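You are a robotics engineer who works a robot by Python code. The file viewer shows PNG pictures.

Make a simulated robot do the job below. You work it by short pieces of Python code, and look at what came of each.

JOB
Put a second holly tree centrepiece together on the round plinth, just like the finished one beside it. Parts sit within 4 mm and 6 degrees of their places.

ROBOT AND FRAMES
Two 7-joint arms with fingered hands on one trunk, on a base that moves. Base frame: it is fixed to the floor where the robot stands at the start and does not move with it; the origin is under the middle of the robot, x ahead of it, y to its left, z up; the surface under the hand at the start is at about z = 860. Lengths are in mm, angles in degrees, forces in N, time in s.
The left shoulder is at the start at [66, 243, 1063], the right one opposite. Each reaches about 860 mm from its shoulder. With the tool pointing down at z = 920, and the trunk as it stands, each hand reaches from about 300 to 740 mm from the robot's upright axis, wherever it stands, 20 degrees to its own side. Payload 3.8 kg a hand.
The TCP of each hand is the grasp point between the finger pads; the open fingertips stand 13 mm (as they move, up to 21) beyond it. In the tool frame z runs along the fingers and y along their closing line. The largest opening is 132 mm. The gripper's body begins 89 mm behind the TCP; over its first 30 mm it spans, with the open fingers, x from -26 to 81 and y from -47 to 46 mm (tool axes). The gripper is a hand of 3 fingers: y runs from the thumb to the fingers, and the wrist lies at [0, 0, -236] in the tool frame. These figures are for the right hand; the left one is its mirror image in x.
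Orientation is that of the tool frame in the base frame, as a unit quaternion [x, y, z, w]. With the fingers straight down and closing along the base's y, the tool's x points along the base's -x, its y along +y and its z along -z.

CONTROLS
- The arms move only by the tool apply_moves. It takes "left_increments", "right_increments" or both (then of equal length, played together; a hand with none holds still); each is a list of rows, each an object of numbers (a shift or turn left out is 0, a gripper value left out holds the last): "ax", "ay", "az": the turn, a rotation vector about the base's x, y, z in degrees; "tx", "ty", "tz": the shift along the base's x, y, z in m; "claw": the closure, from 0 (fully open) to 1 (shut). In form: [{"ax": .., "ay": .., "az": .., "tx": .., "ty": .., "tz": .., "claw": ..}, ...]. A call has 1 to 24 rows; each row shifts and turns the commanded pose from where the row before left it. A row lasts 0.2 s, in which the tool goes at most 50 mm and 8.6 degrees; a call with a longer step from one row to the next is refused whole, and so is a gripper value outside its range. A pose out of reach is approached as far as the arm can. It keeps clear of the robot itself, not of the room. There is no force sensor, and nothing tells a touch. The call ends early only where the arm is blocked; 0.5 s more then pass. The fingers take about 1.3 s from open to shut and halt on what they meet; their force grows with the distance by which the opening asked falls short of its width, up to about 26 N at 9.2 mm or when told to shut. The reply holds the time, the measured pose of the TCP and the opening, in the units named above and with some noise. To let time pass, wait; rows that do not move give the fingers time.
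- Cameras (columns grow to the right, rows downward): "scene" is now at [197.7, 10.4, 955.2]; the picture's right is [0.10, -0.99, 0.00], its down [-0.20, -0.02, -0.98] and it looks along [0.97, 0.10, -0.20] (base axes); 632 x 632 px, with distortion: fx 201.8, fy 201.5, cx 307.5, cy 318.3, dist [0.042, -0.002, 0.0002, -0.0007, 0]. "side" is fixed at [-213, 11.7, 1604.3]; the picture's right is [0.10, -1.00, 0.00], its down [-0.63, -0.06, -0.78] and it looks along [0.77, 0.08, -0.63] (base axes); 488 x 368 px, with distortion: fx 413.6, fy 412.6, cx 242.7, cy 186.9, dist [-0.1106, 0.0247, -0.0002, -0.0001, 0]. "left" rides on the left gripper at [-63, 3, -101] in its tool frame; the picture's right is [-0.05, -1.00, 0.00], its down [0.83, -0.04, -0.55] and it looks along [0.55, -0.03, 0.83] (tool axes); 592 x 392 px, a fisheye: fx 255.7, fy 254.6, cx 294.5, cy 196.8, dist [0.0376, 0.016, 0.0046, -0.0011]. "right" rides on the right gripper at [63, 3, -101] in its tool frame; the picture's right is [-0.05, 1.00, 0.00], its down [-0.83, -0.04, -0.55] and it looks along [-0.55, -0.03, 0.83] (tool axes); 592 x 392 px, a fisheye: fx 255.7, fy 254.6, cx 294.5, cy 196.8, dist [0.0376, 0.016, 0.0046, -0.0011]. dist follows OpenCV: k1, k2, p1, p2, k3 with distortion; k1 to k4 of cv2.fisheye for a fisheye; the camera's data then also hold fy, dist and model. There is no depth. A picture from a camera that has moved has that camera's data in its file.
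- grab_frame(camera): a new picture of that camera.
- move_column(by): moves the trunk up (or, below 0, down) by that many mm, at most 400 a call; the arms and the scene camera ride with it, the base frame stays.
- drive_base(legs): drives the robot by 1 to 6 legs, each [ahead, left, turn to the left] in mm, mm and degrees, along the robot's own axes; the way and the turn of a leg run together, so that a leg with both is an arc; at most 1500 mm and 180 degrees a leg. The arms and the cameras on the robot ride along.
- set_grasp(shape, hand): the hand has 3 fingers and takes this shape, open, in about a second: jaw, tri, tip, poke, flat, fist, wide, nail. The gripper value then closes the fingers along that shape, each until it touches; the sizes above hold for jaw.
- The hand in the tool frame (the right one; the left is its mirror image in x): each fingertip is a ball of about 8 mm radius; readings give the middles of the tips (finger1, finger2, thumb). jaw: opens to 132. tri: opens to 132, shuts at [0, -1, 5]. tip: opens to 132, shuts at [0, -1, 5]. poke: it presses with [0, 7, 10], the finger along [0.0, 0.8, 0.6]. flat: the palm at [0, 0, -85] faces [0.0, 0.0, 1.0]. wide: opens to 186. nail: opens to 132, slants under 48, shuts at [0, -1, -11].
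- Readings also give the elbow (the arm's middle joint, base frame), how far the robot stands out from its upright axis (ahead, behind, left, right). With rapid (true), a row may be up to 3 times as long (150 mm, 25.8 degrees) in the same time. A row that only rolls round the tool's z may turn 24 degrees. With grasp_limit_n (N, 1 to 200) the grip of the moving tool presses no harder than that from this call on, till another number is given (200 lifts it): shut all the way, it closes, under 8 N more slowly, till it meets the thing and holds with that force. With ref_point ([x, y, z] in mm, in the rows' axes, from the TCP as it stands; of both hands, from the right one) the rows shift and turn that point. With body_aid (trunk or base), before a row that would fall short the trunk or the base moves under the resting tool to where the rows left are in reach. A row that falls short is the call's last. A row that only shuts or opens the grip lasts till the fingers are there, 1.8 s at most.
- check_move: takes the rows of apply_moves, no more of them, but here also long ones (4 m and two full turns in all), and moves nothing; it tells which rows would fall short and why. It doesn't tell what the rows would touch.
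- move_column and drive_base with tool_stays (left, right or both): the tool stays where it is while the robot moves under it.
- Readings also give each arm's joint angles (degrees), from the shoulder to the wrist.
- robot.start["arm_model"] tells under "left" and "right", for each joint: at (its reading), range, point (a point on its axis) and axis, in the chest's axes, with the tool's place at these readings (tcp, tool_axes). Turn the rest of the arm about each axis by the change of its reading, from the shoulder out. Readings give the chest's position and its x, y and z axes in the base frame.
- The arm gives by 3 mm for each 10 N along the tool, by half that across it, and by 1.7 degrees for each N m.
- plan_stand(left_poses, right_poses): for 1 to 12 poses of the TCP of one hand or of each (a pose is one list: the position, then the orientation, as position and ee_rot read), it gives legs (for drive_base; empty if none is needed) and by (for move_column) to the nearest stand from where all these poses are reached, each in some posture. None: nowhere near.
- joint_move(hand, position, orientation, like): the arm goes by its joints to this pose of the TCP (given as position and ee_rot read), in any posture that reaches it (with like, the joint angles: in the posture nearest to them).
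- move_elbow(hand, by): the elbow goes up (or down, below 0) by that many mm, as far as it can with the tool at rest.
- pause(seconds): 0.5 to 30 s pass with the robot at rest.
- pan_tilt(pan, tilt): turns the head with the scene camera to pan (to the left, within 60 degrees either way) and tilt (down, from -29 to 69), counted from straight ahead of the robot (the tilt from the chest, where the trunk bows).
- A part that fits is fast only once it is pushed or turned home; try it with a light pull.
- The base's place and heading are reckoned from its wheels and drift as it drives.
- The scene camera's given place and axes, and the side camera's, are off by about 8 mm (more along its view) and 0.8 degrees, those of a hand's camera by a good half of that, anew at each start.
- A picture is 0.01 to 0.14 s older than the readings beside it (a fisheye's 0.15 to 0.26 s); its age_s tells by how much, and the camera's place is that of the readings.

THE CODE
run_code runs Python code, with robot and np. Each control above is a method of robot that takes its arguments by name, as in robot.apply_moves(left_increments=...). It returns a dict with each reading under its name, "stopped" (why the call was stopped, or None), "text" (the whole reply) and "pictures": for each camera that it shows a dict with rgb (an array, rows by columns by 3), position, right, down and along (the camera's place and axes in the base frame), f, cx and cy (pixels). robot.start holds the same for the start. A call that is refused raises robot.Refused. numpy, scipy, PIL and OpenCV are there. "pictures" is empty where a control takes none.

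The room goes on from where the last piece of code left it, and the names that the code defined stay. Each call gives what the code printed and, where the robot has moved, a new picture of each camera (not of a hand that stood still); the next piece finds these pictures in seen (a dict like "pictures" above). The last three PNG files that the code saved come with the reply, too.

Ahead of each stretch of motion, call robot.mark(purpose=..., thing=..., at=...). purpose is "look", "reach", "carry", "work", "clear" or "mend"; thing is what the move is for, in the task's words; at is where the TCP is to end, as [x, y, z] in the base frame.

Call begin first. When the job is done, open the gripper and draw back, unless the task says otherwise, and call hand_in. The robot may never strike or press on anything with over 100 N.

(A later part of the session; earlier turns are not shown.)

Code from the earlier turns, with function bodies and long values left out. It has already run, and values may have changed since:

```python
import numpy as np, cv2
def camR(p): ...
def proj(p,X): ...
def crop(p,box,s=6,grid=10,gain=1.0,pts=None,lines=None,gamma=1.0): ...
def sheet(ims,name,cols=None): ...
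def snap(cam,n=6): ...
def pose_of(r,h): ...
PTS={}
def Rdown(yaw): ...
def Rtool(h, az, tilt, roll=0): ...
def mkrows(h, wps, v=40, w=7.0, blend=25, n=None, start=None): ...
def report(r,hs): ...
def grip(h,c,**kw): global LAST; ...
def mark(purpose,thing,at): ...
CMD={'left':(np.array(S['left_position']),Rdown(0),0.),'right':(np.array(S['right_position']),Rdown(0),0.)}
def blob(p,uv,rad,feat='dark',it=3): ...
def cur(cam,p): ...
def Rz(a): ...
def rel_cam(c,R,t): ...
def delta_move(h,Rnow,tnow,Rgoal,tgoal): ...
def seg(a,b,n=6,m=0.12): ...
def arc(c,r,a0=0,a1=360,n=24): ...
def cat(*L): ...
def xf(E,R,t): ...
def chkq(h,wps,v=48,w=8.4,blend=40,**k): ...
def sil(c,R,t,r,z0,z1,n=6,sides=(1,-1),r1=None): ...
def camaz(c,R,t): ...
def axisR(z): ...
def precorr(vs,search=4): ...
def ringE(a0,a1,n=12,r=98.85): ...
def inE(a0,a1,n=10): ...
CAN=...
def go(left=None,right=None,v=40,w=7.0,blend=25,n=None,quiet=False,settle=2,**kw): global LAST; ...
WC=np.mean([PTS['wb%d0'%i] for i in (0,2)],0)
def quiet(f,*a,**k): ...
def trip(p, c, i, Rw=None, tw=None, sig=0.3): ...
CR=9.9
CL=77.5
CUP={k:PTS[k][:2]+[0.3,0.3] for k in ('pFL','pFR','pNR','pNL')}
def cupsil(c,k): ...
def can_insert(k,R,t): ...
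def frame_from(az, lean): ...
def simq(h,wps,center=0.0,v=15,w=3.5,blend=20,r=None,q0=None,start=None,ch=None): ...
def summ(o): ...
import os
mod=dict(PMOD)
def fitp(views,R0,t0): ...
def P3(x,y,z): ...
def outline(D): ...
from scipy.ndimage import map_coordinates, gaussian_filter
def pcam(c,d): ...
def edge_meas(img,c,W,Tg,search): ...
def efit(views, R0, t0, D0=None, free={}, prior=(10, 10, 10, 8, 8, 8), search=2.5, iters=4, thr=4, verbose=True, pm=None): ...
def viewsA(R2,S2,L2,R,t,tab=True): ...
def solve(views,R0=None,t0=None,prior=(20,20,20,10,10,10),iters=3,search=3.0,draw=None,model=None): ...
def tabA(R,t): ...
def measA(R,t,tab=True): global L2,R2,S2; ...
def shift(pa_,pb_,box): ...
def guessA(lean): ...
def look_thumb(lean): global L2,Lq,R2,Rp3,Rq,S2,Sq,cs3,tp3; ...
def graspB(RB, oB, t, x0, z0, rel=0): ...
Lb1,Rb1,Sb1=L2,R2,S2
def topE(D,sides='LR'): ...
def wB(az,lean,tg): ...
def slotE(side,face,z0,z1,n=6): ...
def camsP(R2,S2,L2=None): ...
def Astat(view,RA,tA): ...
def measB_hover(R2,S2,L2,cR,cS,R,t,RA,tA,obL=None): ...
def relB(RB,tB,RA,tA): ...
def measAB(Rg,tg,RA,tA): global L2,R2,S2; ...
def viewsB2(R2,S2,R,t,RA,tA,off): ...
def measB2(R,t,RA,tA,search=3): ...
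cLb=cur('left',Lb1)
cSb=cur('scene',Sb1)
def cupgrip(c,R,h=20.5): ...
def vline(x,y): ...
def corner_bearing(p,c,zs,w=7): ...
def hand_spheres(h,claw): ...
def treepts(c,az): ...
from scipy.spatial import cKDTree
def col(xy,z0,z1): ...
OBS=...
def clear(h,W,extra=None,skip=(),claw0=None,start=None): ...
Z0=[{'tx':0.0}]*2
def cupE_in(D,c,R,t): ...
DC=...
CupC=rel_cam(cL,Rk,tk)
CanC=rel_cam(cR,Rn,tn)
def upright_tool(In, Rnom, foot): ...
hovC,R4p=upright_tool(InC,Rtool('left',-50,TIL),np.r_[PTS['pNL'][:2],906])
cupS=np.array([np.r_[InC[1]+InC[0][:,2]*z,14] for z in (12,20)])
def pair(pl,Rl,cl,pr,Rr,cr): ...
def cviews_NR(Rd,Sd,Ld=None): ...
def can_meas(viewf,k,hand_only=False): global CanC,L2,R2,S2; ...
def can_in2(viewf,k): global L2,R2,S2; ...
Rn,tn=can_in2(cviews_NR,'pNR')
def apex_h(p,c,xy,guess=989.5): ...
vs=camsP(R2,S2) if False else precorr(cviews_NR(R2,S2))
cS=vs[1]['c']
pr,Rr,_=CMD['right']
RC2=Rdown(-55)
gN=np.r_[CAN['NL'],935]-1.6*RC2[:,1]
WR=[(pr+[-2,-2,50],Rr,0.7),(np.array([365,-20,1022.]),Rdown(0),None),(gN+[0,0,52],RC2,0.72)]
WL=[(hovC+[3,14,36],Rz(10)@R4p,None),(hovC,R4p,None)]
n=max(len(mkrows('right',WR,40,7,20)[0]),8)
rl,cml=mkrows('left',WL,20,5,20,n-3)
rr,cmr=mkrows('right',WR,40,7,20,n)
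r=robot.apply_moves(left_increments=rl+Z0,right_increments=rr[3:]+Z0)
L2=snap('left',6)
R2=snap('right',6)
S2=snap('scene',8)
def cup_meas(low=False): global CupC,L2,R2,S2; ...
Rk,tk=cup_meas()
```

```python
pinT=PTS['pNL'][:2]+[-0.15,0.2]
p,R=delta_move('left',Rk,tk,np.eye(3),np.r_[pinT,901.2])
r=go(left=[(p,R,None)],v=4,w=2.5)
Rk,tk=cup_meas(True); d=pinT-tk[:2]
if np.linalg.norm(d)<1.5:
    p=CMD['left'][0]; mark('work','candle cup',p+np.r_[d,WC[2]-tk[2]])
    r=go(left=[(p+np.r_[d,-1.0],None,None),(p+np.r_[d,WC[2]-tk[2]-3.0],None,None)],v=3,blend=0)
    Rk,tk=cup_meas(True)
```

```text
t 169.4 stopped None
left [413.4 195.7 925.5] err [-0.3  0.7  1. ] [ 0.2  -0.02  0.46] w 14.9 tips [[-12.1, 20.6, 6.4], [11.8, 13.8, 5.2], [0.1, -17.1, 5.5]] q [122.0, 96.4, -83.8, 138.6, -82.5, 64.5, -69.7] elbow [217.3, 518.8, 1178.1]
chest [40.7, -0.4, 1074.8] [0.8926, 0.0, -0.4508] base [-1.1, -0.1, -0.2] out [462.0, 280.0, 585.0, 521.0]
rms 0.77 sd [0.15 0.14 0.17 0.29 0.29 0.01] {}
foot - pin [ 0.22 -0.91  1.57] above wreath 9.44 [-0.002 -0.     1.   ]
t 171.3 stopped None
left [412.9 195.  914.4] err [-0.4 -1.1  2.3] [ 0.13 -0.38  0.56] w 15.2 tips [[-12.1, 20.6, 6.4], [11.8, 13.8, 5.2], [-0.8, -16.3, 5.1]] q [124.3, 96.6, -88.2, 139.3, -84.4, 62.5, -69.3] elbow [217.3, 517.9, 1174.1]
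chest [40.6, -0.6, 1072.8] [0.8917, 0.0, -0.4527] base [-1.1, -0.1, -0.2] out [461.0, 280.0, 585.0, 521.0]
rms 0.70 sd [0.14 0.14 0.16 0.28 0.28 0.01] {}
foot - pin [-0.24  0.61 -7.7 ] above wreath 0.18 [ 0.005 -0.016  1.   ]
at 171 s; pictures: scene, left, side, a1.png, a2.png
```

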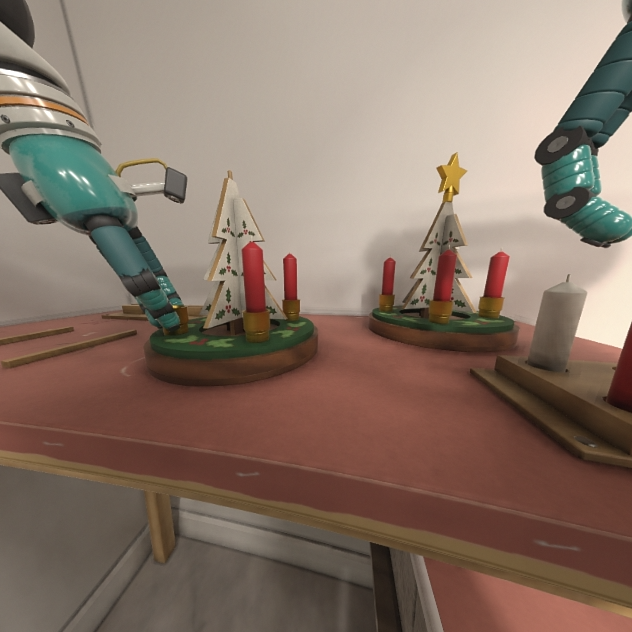

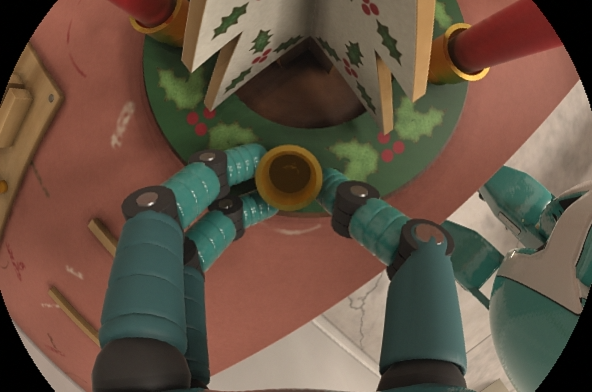

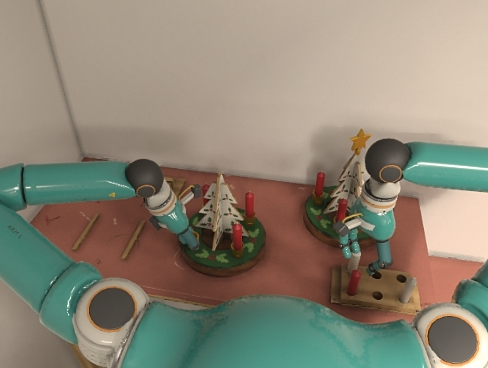

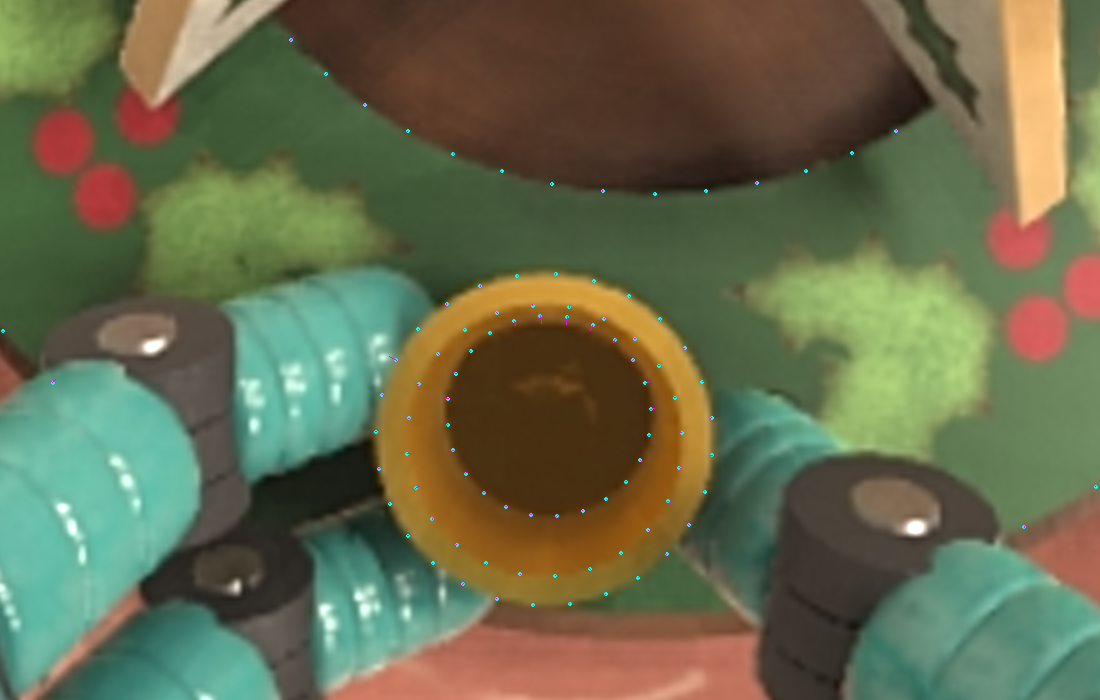

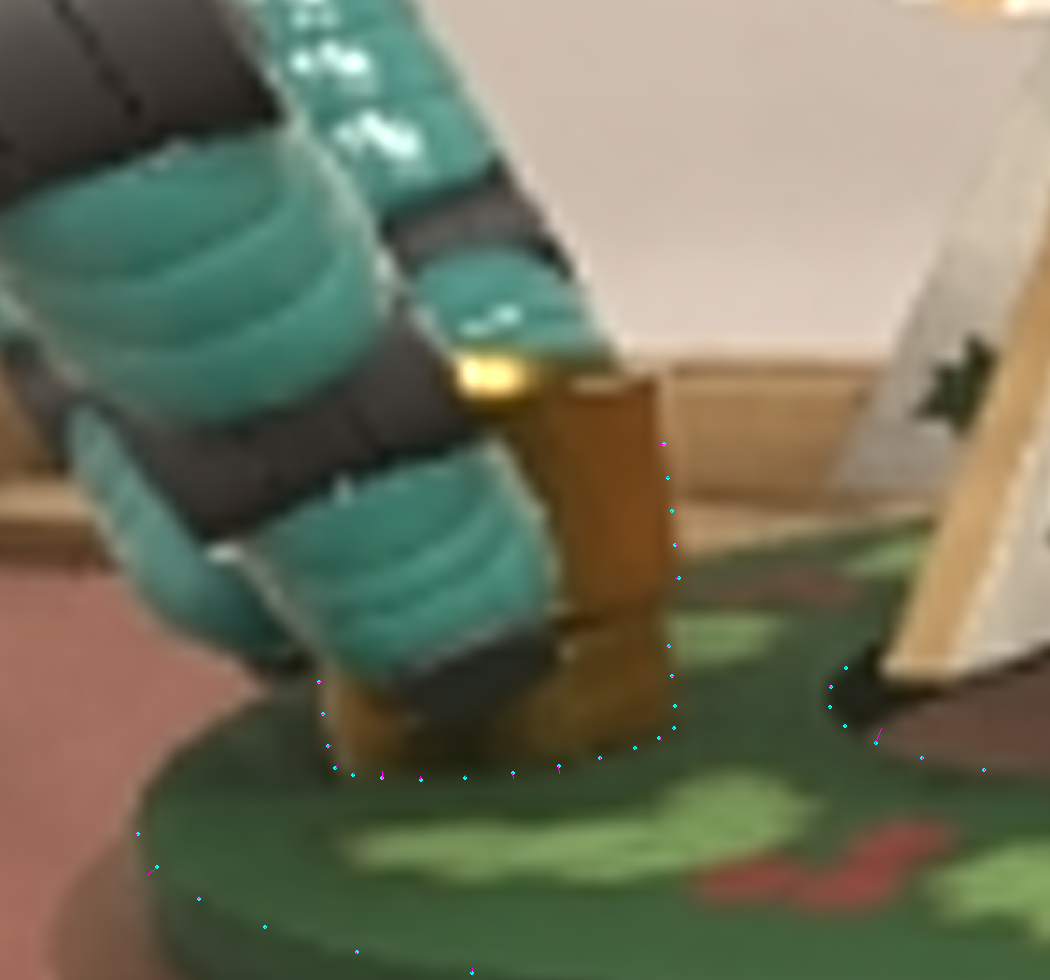

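```python
R2=snap('right',6); cR=cur('right',R2); cS=cur('scene',S2)
tN=np.r_[CAN['NL'],951.2-85]
Rn,tn,_=solve([dict(p=R2,c=cR,oe=lambda c,R,t:cat(arc([0,0,CL],CR,camaz(c,R,t)+70,camaz(c,R,t)+290,14),sil(c,R,t,CR,40,72,6)),sig=(0.001,0.001),box=(260,85,330,175))],np.eye(3),tN,prior=(5,5,0.01,1,1,0.01),search=4,iters=5,draw='x'); print(tn+Rn[:,2]*64-tN,Rn[:,2])
cN=(tn+Rn[:,2]*64)[:2]
for yaw in (-55,-48,-42):
    Ry=Rdown(yaw); g=np.r_[cN,935]-1.6*Ry[:,1]
    print(yaw,clear('right',[(g,Ry,0.75)]))
Sfree=snap('scene',8)
crop(Sb1,(135,280,172,322),s=22,grid=5,gain=1.2).save('a2.png'); crop(Sfree,(428,148,476,215),s=16,grid=5,gain=1.1).save('a3.png')
```

```text
rms 0.68 sd [0.58 0.86 0.01 0.67 0.46 0.01] {}
[-1.897662    2.27984275 63.9985972 ] [0.00000888 0.00652564 0.99997871]
-55 {'wFL': (np.float64(5.4), [326.0, -160.0, 941.0]), 'rNL': (np.float64(5.9), [325.0, -160.0, 935.0])}
-48 {'wFL': (np.float64(9.2), [326.0, -160.0, 947.0]), 'rNL': (np.float64(6.3), [326.0, -160.0, 935.0])}
-42 {'wFL': (np.float64(12.0), [326.0, -161.0, 953.0]), 'rNL': (np.float64(6.6), [326.0, -160.0, 935.0])}
at 171 s; pictures: a1.png, a2.png, a3.png
```

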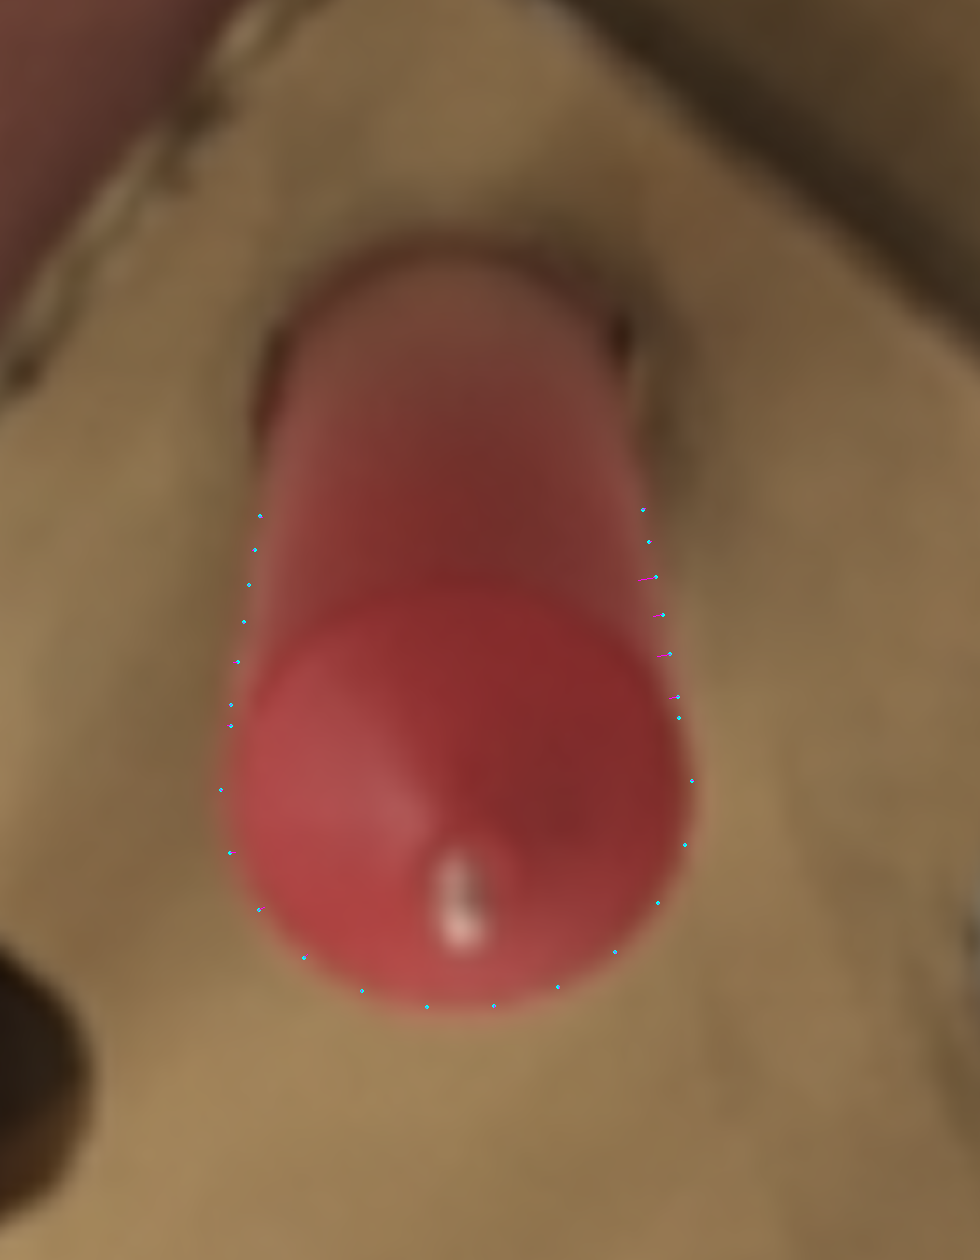

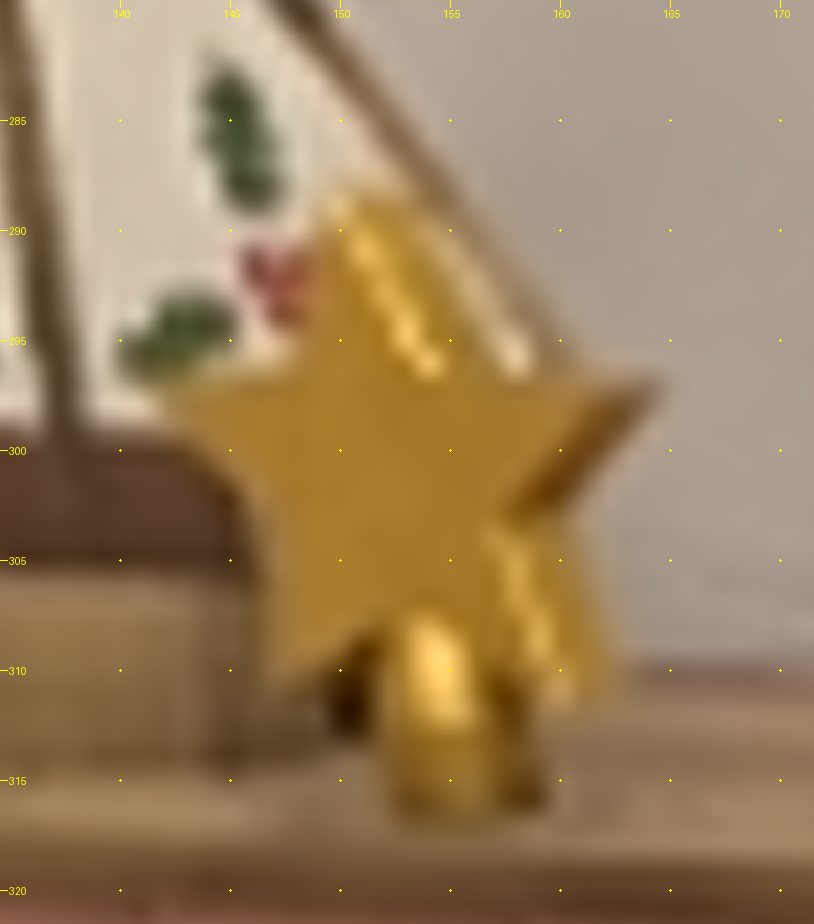

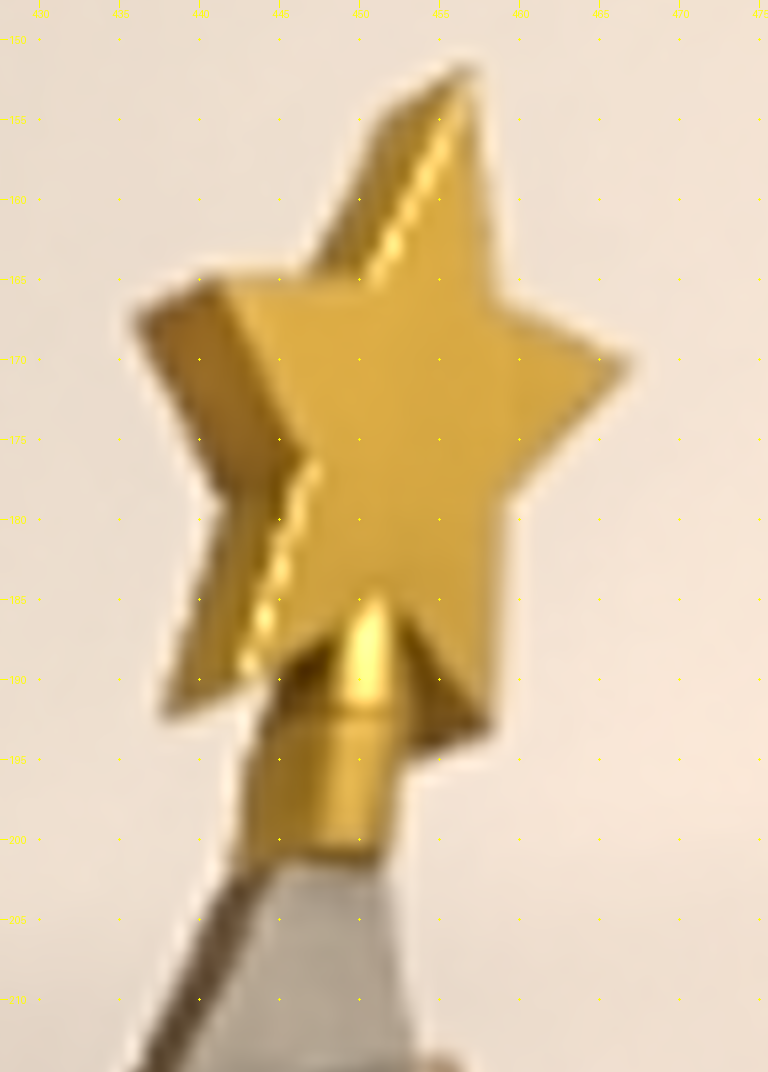

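```python
SD=dict(R=29.,r=13.2,h=4.5,zc=37.,rs=7.)
def starV(D): 
    a=np.radians(90+36*np.arange(10)); rr=np.where(np.arange(10)%2==0,D['R'],D['r']); return np.c_[rr*np.cos(a),np.zeros(10),D['zc']+rr*np.sin(a)]
def starE(D,c,R,t,faces=None,skip=(4,5),n=4,side=True,sock=True,ridges=()):
    V=starV(D); o=R.T@(c['position']-t); f=np.sign(o[1])*D['h']; L=[]
    for i in range(10):
        if i in skip: continue
        a,b=V[i],V[(i+1)%10]; e=b-a; nrm=np.array([e[2],0,-e[0]]); vis=nrm@(o-(a+b)/2)>0
        if not vis or side: L.append(seg(a+[0,f,0],b+[0,f,0],n,0.2))
        if vis: L.append(seg(a-[0,f,0],b-[0,f,0],n,0.2))
    for i in ridges: L.append(seg(V[i]-[0,D['h'],0],V[i]+[0,D['h'],0],2,0.3))
    if sock: L.append(sil(c,R,t,D['rs'],1.5,8,3))
    return cat(*L)
def frozen(fn):
    # keep the choice of edges fixed while the fit runs
    return fn
RS0=frame_from(-5.45,0); tS0=np.array([627,405,866.])
def starTop(D,c,R,t):
    V=starV(D); L=[]
    for i in (0,1,8,9):
        for f in (-1,1): L.append(seg(V[i]+[0,f*D['h'],0],V[(i+1)%10]+[0,f*D['h'],0],3,0.2))
    for i in (0,2,8): L.append(seg(V[i]-[0,D['h'],0],V[i]+[0,D['h'],0],2,0.3))
    return cat(*L)
pmS={'tl':starV(SD)[2]-[0,4.5,0],'tr':starV(SD)[8]-[0,4.5,0],'top':starV(SD)[0]-[0,4.5,0],'bl':starV(SD)[4]-[0,4.5,0],'trm':starV(SD)[8],'tlm':starV(SD)[2],'topm':starV(SD)[0]}
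mod.update(pmS)
RS1,tS1,e=fitp([(cSb,{'tl':(141.5,297.5,.5),'tr':(162,297,.5),'top':(149.5,288,.5),'bl':(147,311,.5)}),(cLb,{'tlm':(264.3,213,.5),'trm':(261.5,258.5,.5),'topm':(262.3,242.3,.5)})],RS0,tS0); print(RS1.round(3),tS1,e)
cSb0=dict(cSb)
def Ecache(c0,R0,t0,**k): return lambda D,c,R,t: starE(D,c0,R0,t0,**k)
RS1,tS1,SD1,_=efit([dict(p=Sb1,c=cSb,oe=Ecache(cSb,RS1,tS1,side=False,n=3),sig=(1,0.1),box=(135,280,172,322)),dict(p=Lb1,c=cLb,oe=starTop,sig=(0.3,0.05),box=(245,205,280,268),gain=1.5)],RS1,tS1,SD,free={'R':1,'r':1,'h':0.7,'rs':0.7},prior=(3,3,1.5,2,2,3),search=1.5,iters=5)
print(RS1.round(3),tS1)
```

```text
[[-0.127  0.991  0.049]
 [-0.991 -0.124 -0.057]
 [-0.05  -0.055  0.997]] [626.35797772 406.77600913 866.30740076] 2.2026079088314967
rms 0.82 sd [0.75 0.67 1.03 0.55 0.71 0.41] {'R': (np.float64(28.78), np.float64(0.26)), 'r': (np.float64(13.53), np.float64(0.43)), 'h': (np.float64(4.21), np.float64(0.1)), 'rs': (np.float64(6.3), np.float64(0.27))}
[[-0.101  0.994  0.033]
 [-0.994 -0.102  0.024]
 [ 0.027 -0.03   0.999]] [627.49705494 404.99587121 865.90626195]
at 171 s; pictures: a1.png, a2.png
```

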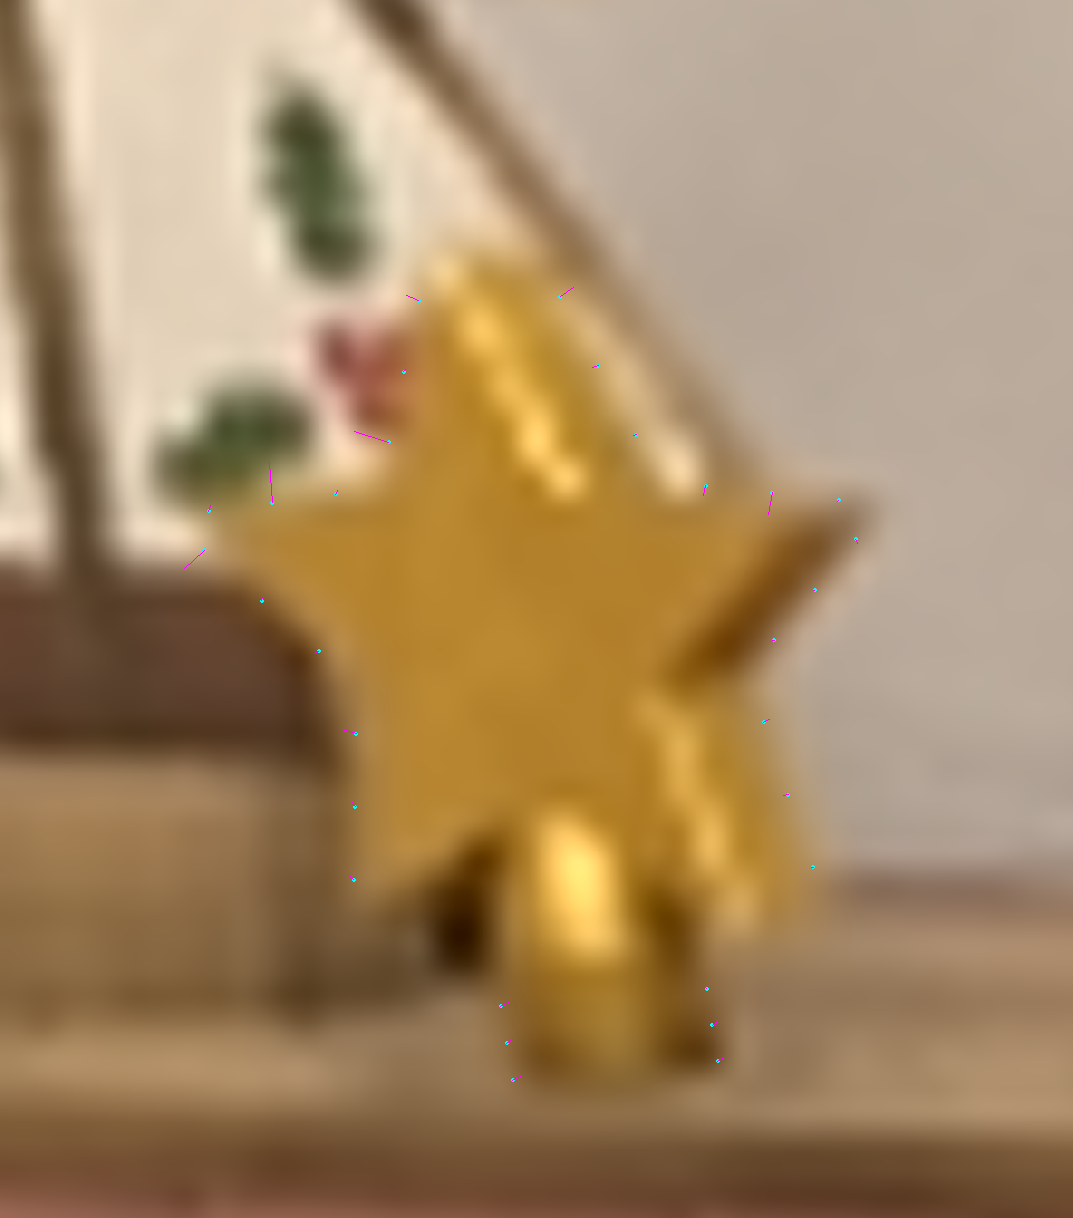

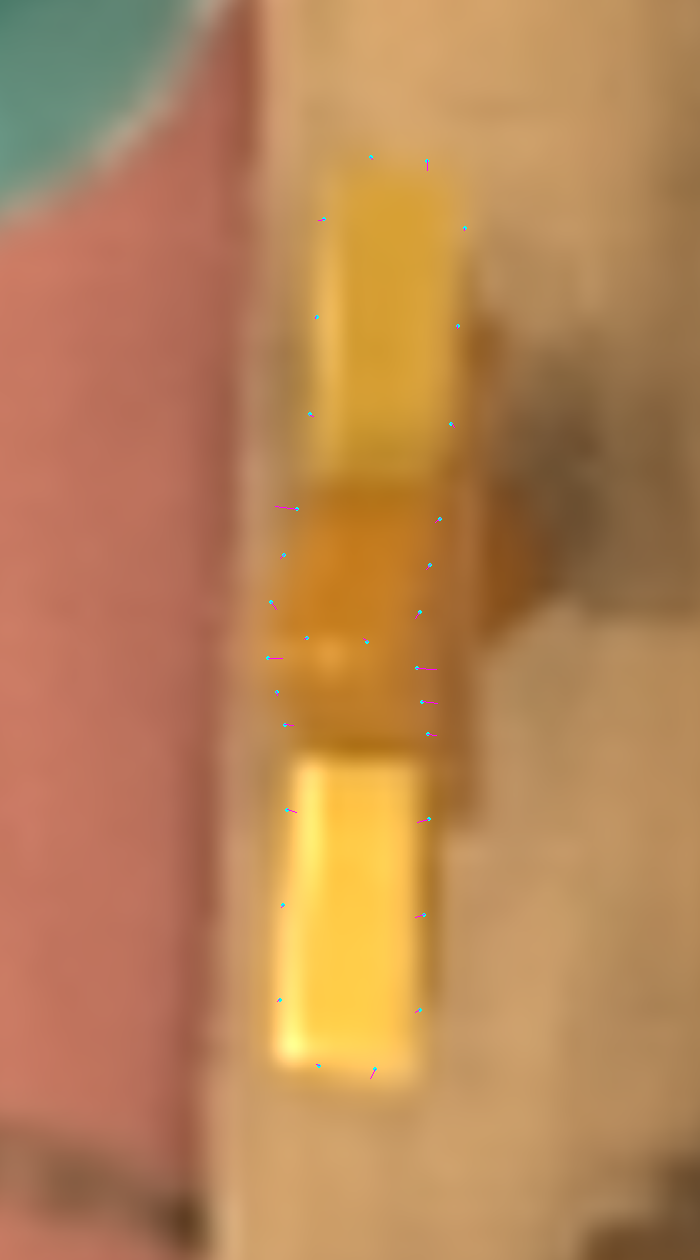

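```python
SD.update(R=28.8,r=13.4,h=4.1,rs=6.7)
cS_=tS1+RS1@[0,0,SD['zc']]
RSg=Rtool('left',84.4,18); gS=cS_+[0,0,3.0]-RSg[:,2]*5; preS=gS-RSg[:,2]*50
pl,Rl,_=CMD['left']
mark('clear','candle cup',pl-Rl[:,2]*45)
WL=[(pl-Rl[:,2]*40+[0,0,8],Rl,0.66),(np.array([500,285,985.]),Rtool('left',10,22),None),(preS,RSg,0.72)]
Ry=Rdown(-46); gN=np.r_[cN,935]-1.6*Ry[:,1]
WR=[(gN+[0,0,30],Ry,0.75),(gN,Ry,None)]
print(clear('left',WL,start=(pl+[0,0,3],Rl,0.68)),summ(simq('left',WL+[(gS,RSg,None)])),chkq('left',WL)); print(clear('right',WR),summ(simq('right',WR)))
r=go(left=[(pl+[0,0,2.5],None,0.68)],n=3,settle=0,quiet=True)
n=len(mkrows('left',WL,38,7.5,25)[0]); rl,cml=mkrows('left',WL,38,7.5,25,n); rr,cmr=mkrows('right',WR,15,4,10,8); print(n)
rr=[{'tx':0.0}]*(n-8)+rr
r=robot.apply_moves(left_increments=rl[:3]); print(r['stopped'])
mark('reach','star',gS)
r=robot.apply_moves(left_increments=rl[3:]+Z0,right_increments=rr[3:]+Z0); LAST=r; CMD['left']=cml[-1]; CMD['right']=cmr[-1]; report(r,['left','right'])
L2=snap('left',6); R2=snap('right',6); S2=snap('scene',8)
cL=cur('left',L2); cS=cur('scene',S2)
crop(L2,(230,60,370,250),s=6,grid=0,gain=1.4,pts=proj(cL,xf(starTop(SD,0,0,0),RS1,tS1)[0])).save('a1.png'); crop(R2,(200,80,400,280),s=4,grid=0,gain=1.3).save('a2.png')
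```

```text
{'tree': (np.float64(12.8), [413.0, 197.0, 917.0]), 'star': (np.float64(18.8), [614.0, 378.0, 961.0])} end [122.  69. -95.  69. -89.  90.  19.] maxerr 0 j2max 100 minmargin 5 elbow y max 522 z min 1156 (21, 'every row is in reach')
{'wFL': (np.float64(12.0), [326.0, -160.0, 941.0]), 'rNL': (np.float64(6.3), [326.0, -160.0, 937.0])} end [127.  78. -76. 141. 111. -85.  46.] maxerr 0 j2max 80 minmargin 3 elbow y max -457 z min 1188
22
None
t 178.0 stopped None
left [625.7 390.1 959.2] err [-1.3  1.1  1. ] [-0.16  0.12  0.2 ] w 37.1 tips [[-12.3, 27.5, 5.2], [12.1, 26.6, 5.1], [-0.3, -26.7, 3.7]] q [125.4, 68.5, -93.2, 68.2, -88.7, 95.9, 19.0] elbow [337.3, 421.2, 1177.2]
right [ 326.5 -159.6  935.5] err [0.9 0.4 0.5] [ 0.21 -0.09  0.35] w 35.3 tips [[12.7, 25.6, 4.5], [-12.0, 24.8, 4.6], [-0.5, -25.5, 3.6]] q [126.6, 78.6, -77.0, 140.9, 111.2, -84.2, 45.3] elbow [296.1, -458.7, 1192.1]
chest [41.0, -0.0, 1076.6] [0.8937, 0.0, -0.4486] base [-1.1, -0.1, -0.2] out [692.0, 280.0, 492.0, 524.0]
at 178 s; pictures: scene, right, left, side, a1.png, a2.png
```

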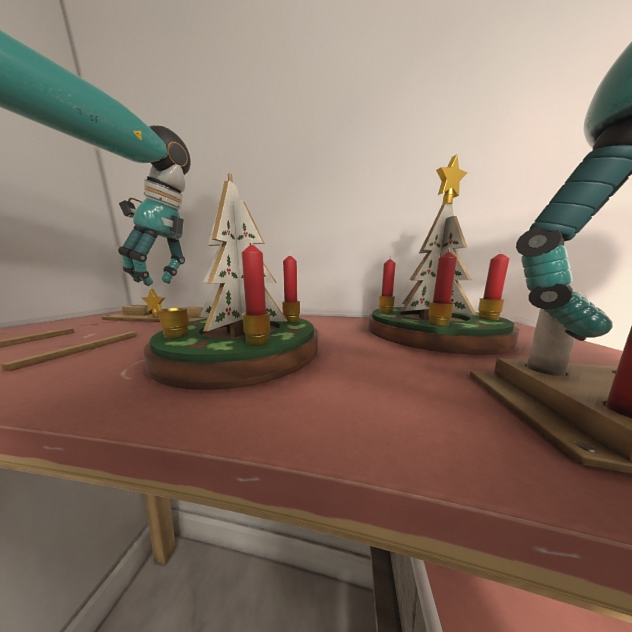

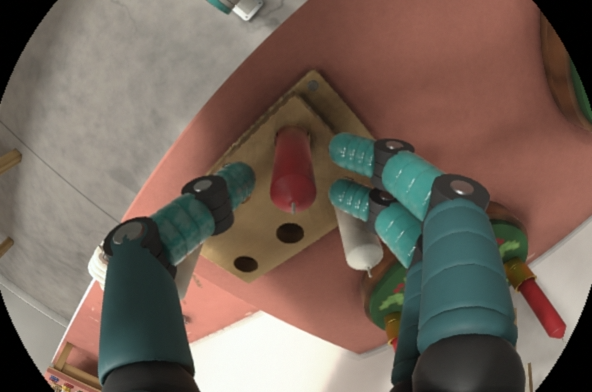

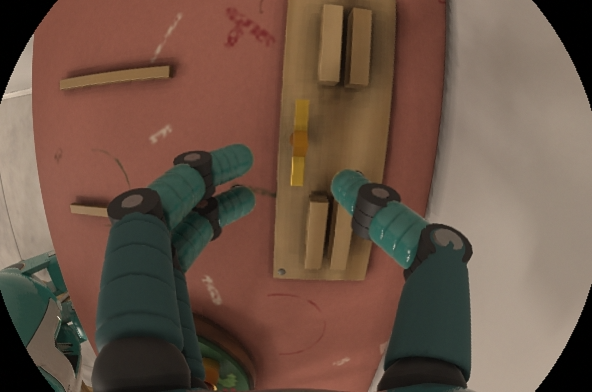

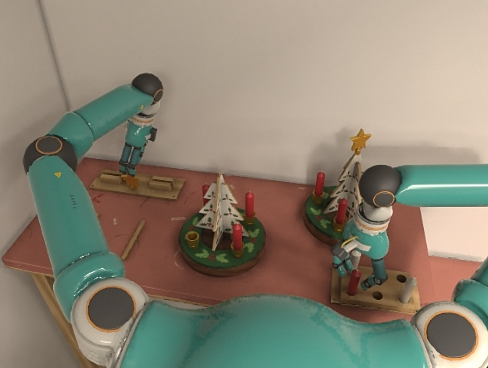

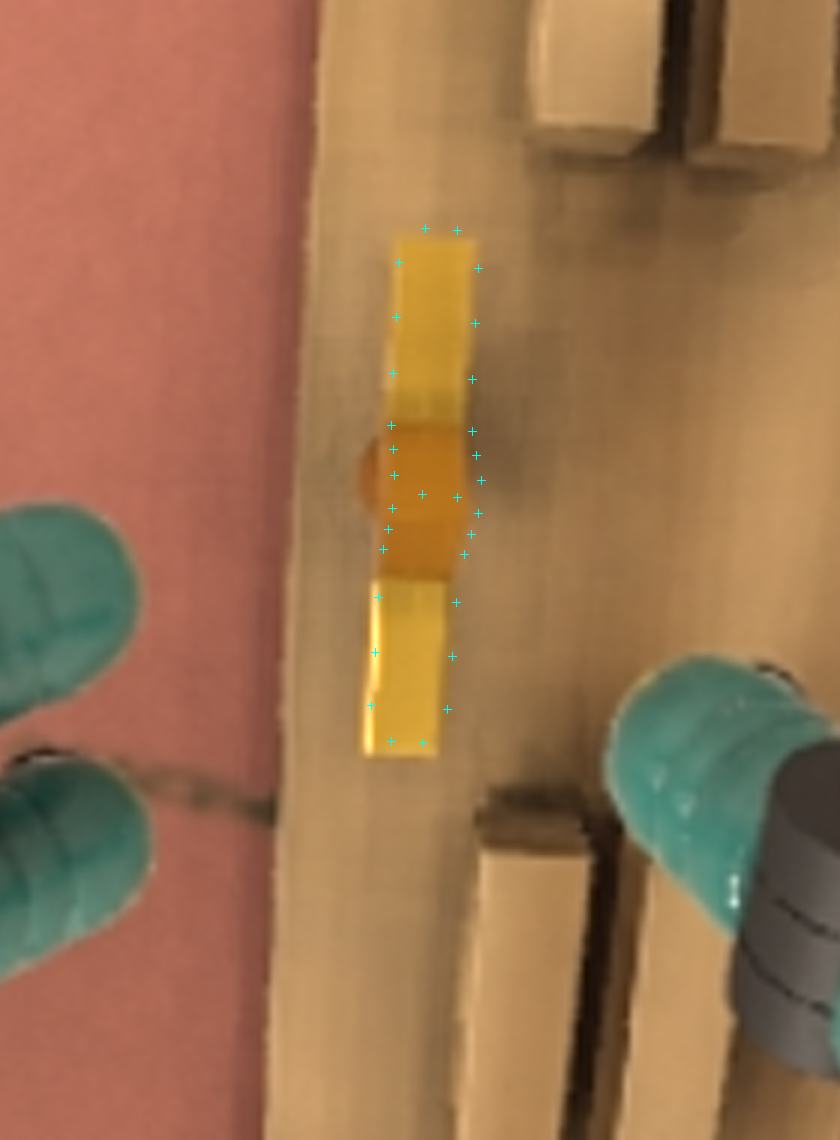

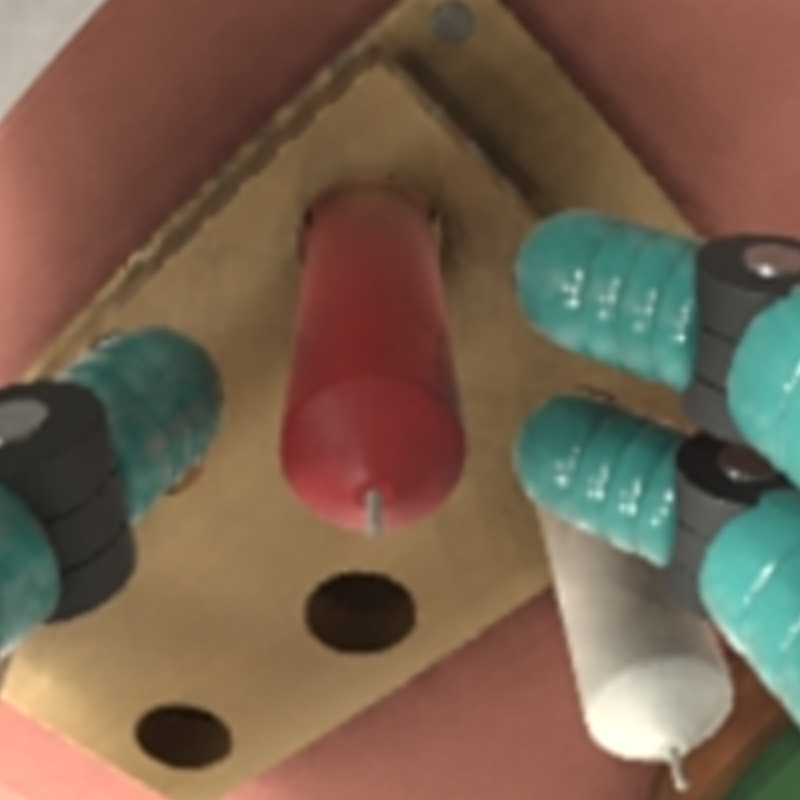

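```python
def starTop2(D,c,R,t):
    V=starV(D); L=[]
    for i in (1,8):
        for f in (-1,1): L.append(seg(V[i]+[0,f*D['h'],0],V[(i+1)%10]+[0,f*D['h'],0],4,0.15))
    for f in (-1,1): L.append(seg(V[0]+[0,f*D['h'],0],V[1]+[0,f*D['h'],0],3,0.2))
    for i in (2,8): L.append(seg(V[i]-[0,D['h'],0],V[i]+[0,D['h'],0],2,0.3))
    return cat(*L)
RS2,tS2,SD2,_=efit([dict(p=S2,c=cS,oe=Ecache(cS,RS1,tS1,side=False,n=3,sock=False,skip=(3,4,5,6)),sig=(1,0.1),box=(135,280,172,322)),dict(p=L2,c=cL,oe=starTop2,sig=(0.01,0.01),box=(275,90,325,195),gain=1.3)],RS0,tS1+[0.5,-0.3,0],SD,free={'R':0.6,'r':0.6,'h':0.5},prior=(3,3,1.5,1,1,3),search=2.5,iters=5)
SD=dict(SD2); cS_=tS2+RS2@[0,0,SD['zc']]; print(cS_,RS2.round(3))
azS=np.degrees(np.arctan2(RS2[1,1],RS2[0,1]))+90; print(azS)
RSg=Rtool('left',azS,18); gS=cS_+[0,0,3.0]-RSg[:,2]*5+[0.8,-0.6,-0.8]
pr,Rr,_=CMD['right']
rl,cml=mkrows('left',[(gS,RSg,0.78)],15,3,0,5)
rr,cmr=mkrows('right',[(pr-Rr[:,1]*1.2,Rr,0.82)],15,3,0,2)
rr=rr+[{'claw':1.0}]+[{'tx':0.0}]*2
r=robot.apply_moves(left_increments=rl+Z0,right_increments=rr+Z0,grasp_limit_n=13); LAST=r; CMD['left']=cml[-1]; CMD['right']=(cmr[-1][0],cmr[-1][1],1.0); report(r,['left','right'])
L2=snap('left',6); R2=snap('right',6); S2=snap('scene',8)
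p_,R_=pose_of(LAST,'left'); T=np.array(LAST['left_fingertips'])@R_.T+p_; print(((T-cS_)@RS2).round(1))
sheet([crop(L2,(220,100,380,260),s=5,grid=0,gain=1.4),crop(R2,(220,80,380,240),s=5,grid=0,gain=1.3)],'b.png',2)
os.remove('a1.png')
```

```text
rms 0.60 sd [0.45 0.53 0.98 0.7  0.51 0.22] {'R': (np.float64(29.03), np.float64(0.2)), 'r': (np.float64(13.38), np.float64(0.36)), 'h': (np.float64(4.12), np.float64(0.06))}
[628.10112839 404.93033919 903.46845626] [[-0.105  0.994 -0.005]
 [-0.994 -0.105 -0.011]
 [-0.011  0.004  1.   ]]
83.98356593136849
t 179.9 stopped None
left [628.6 403.1 910. ] err [-0.1  0.3 -0.4] [-0.07  0.13  0.04] w 30.0 tips [[-11.4, 23.1, 4.6], [11.5, 22.4, 5.2], [-0.2, -23.3, 4.1]] q [120.3, 69.2, -93.6, 69.3, -90.2, 90.5, 19.1] elbow [335.4, 426.6, 1156.0]
right [ 325.4 -160.8  935.6] err [0.7 0.1 0.6] [ 0.21 -0.09  0.35] w 9.1 tips [[12.1, 10.2, 6.0], [-12.4, 14.8, 6.0], [-0.4, -14.3, 4.1]] q [126.5, 78.8, -76.9, 141.1, 111.2, -84.2, 45.3] elbow [292.2, -459.3, 1189.8]
chest [41.0, -0.0, 1076.6] [0.8937, 0.0, -0.4486] base [-1.1, -0.1, -0.2] out [692.0, 280.0, 500.0, 525.0]
[[-10.5 -22.4   5.7]
 [ 11.1 -21.7  -1.7]
 [  0.3  24.    2.6]]
at 180 s; pictures: scene, right, left, side, a2.png, b.png
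```

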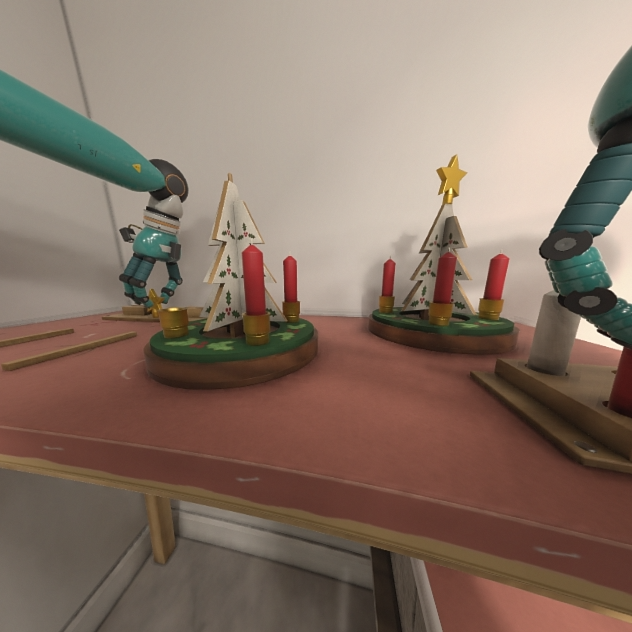

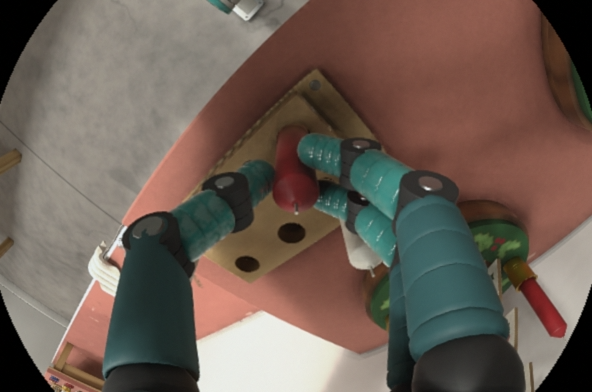

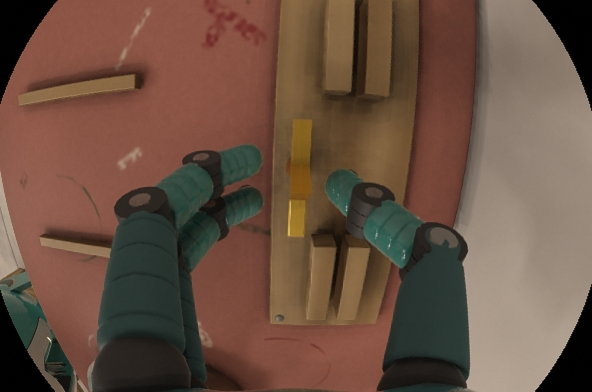

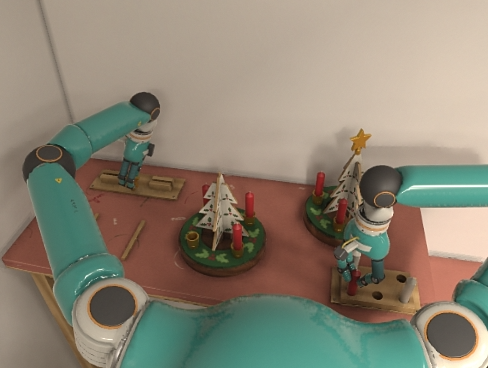

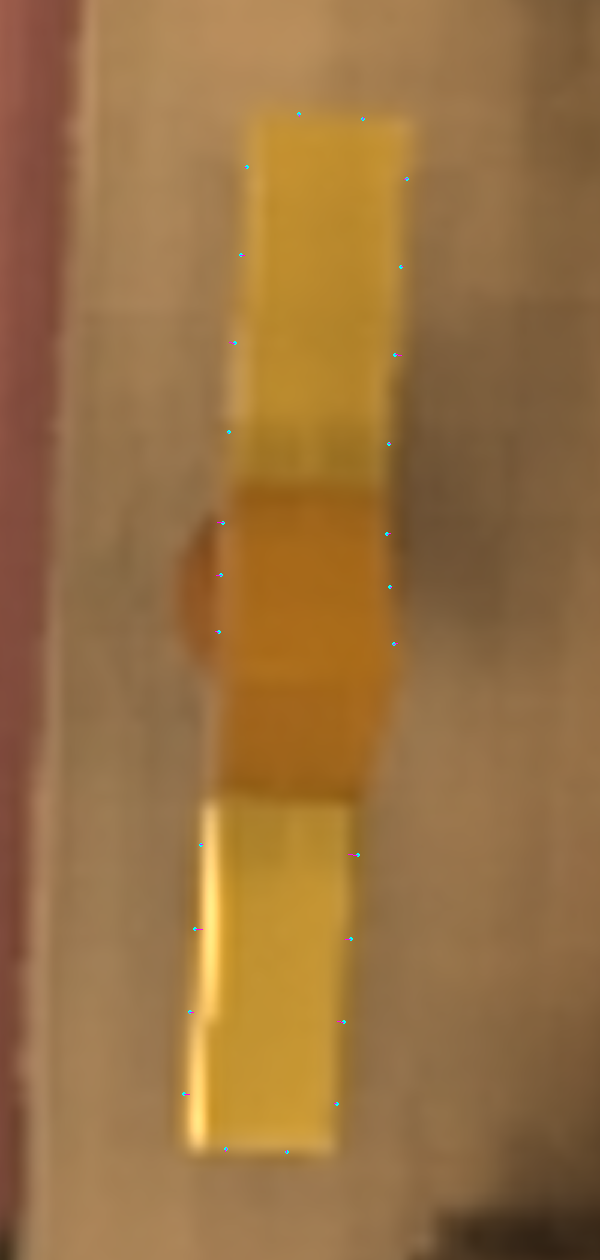

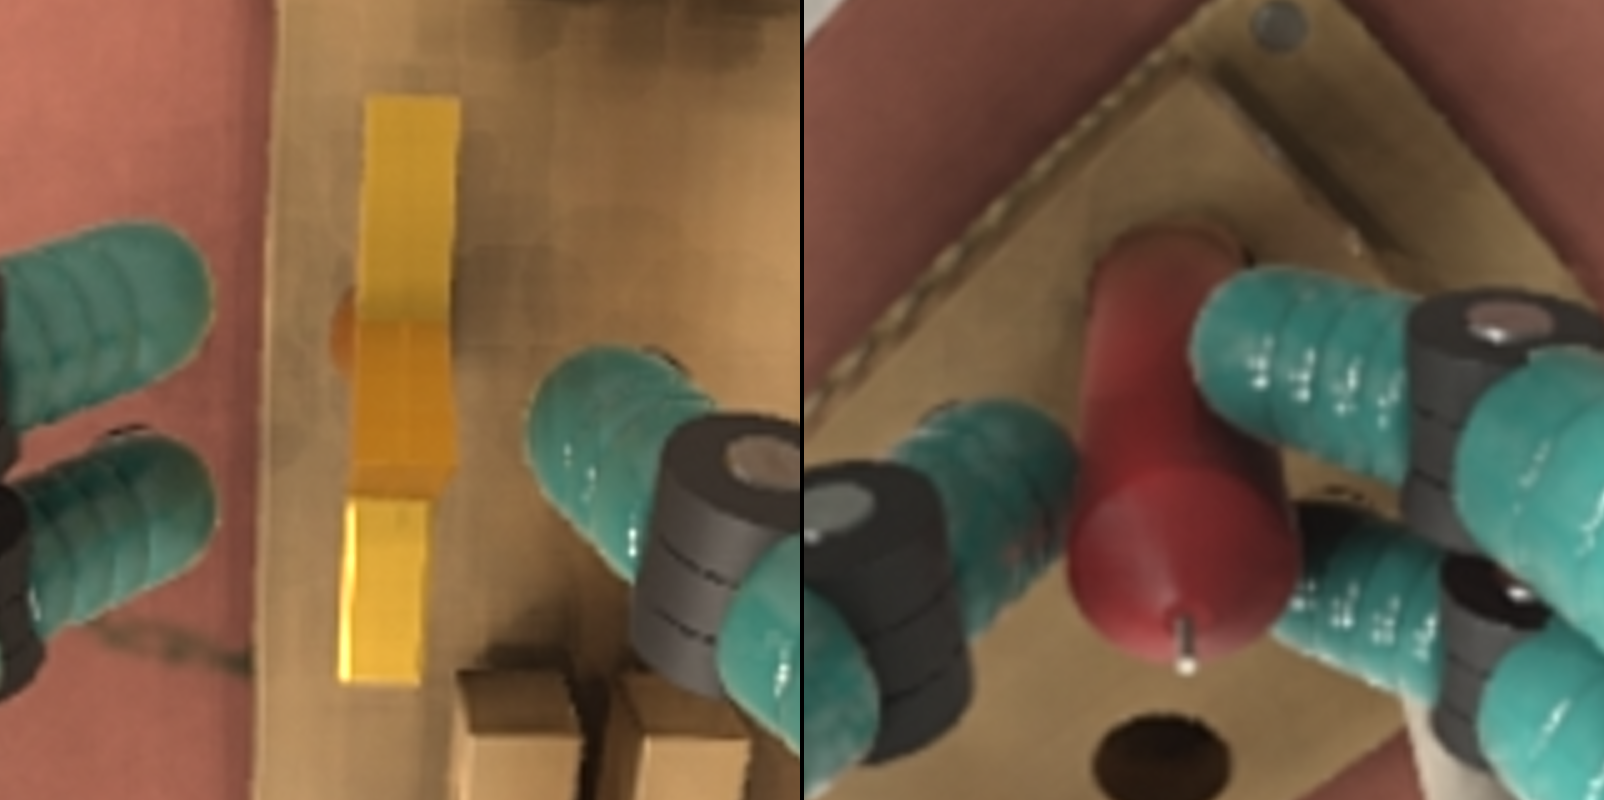

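```python
pl,Rl,_=CMD['left']
r=go(left=[(pl-Rl[:,1]*2.4+[0,0,1.0],Rl,0.86)],n=2,settle=1,quiet=True)
r=grip('left',1.0,grasp_limit_n=8)
Lc=snap('left',4); pS_,RS_=pose_of(LAST,'left')
pl,Rl,_=CMD['left']; pr,Rr,_=CMD['right']
mark('carry','red candle',np.r_[CUP['pNL'],973])
r=go(left=[(pl+[0,0,22],Rl,None),(pl+[-6,-8,60],Rl,None)],right=[(pr+[0,0,100],Rr,None)],v=22,blend=10)
L2=snap('left',6); R2=snap('right',6); S2=snap('scene',8)
sheet([crop(Lc,(230,100,370,260),s=5,grid=0,gain=1.4),crop(L2,(230,100,370,260),s=5,grid=0,gain=1.4),crop(S2,(115,240,185,325),s=9,grid=0,gain=1.2),crop(R2,(220,80,380,240),s=5,grid=0,gain=1.3)],'b.png',2)
```

```text
t 182.1 stopped None
left [629.6 403.  911.5] err [-1.5  0.5  0.1] [-0.07  0.13  0.04] w 5.4 tips [[-12.1, 10.0, 5.3], [12.2, 10.0, 5.6], [0.3, -11.0, 4.0]] q [120.4, 68.8, -93.6, 68.5, -90.2, 90.6, 18.7] elbow [337.5, 425.9, 1156.0]
chest [41.1, 0.1, 1076.6] [0.8937, 0.0, -0.4487] base [-1.1, -0.1, -0.2] out [686.0, 280.0, 498.0, 525.0]
t 184.0 stopped None
left [625.3 395.  971.7] err [0.2 0.5 0.3] [-0.07  0.13  0.04] w 5.3 tips [[-12.1, 10.0, 5.3], [12.2, 10.0, 5.6], [0.3, -11.0, 4.0]] q [125.8, 69.1, -91.8, 67.3, -89.4, 97.5, 17.1] elbow [335.3, 420.7, 1177.6]
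right [ 324.9 -160.4 1035.5] err [0.2 0.5 0.5] [0.26 0.02 0.35] w 10.3 tips [[12.0, 10.1, 5.4], [-11.8, 14.0, 5.2], [-0.4, -14.3, 4.1]] q [137.6, 79.5, -70.4, 131.6, 126.8, -95.0, 41.4] elbow [276.6, -450.9, 1228.5]
chest [41.1, -0.0, 1076.3] [0.8935, 0.0, -0.449] base [-1.1, -0.1, -0.2] out [681.0, 280.0, 493.0, 517.0]
at 184 s; pictures: scene, right, left, side, b.png
```

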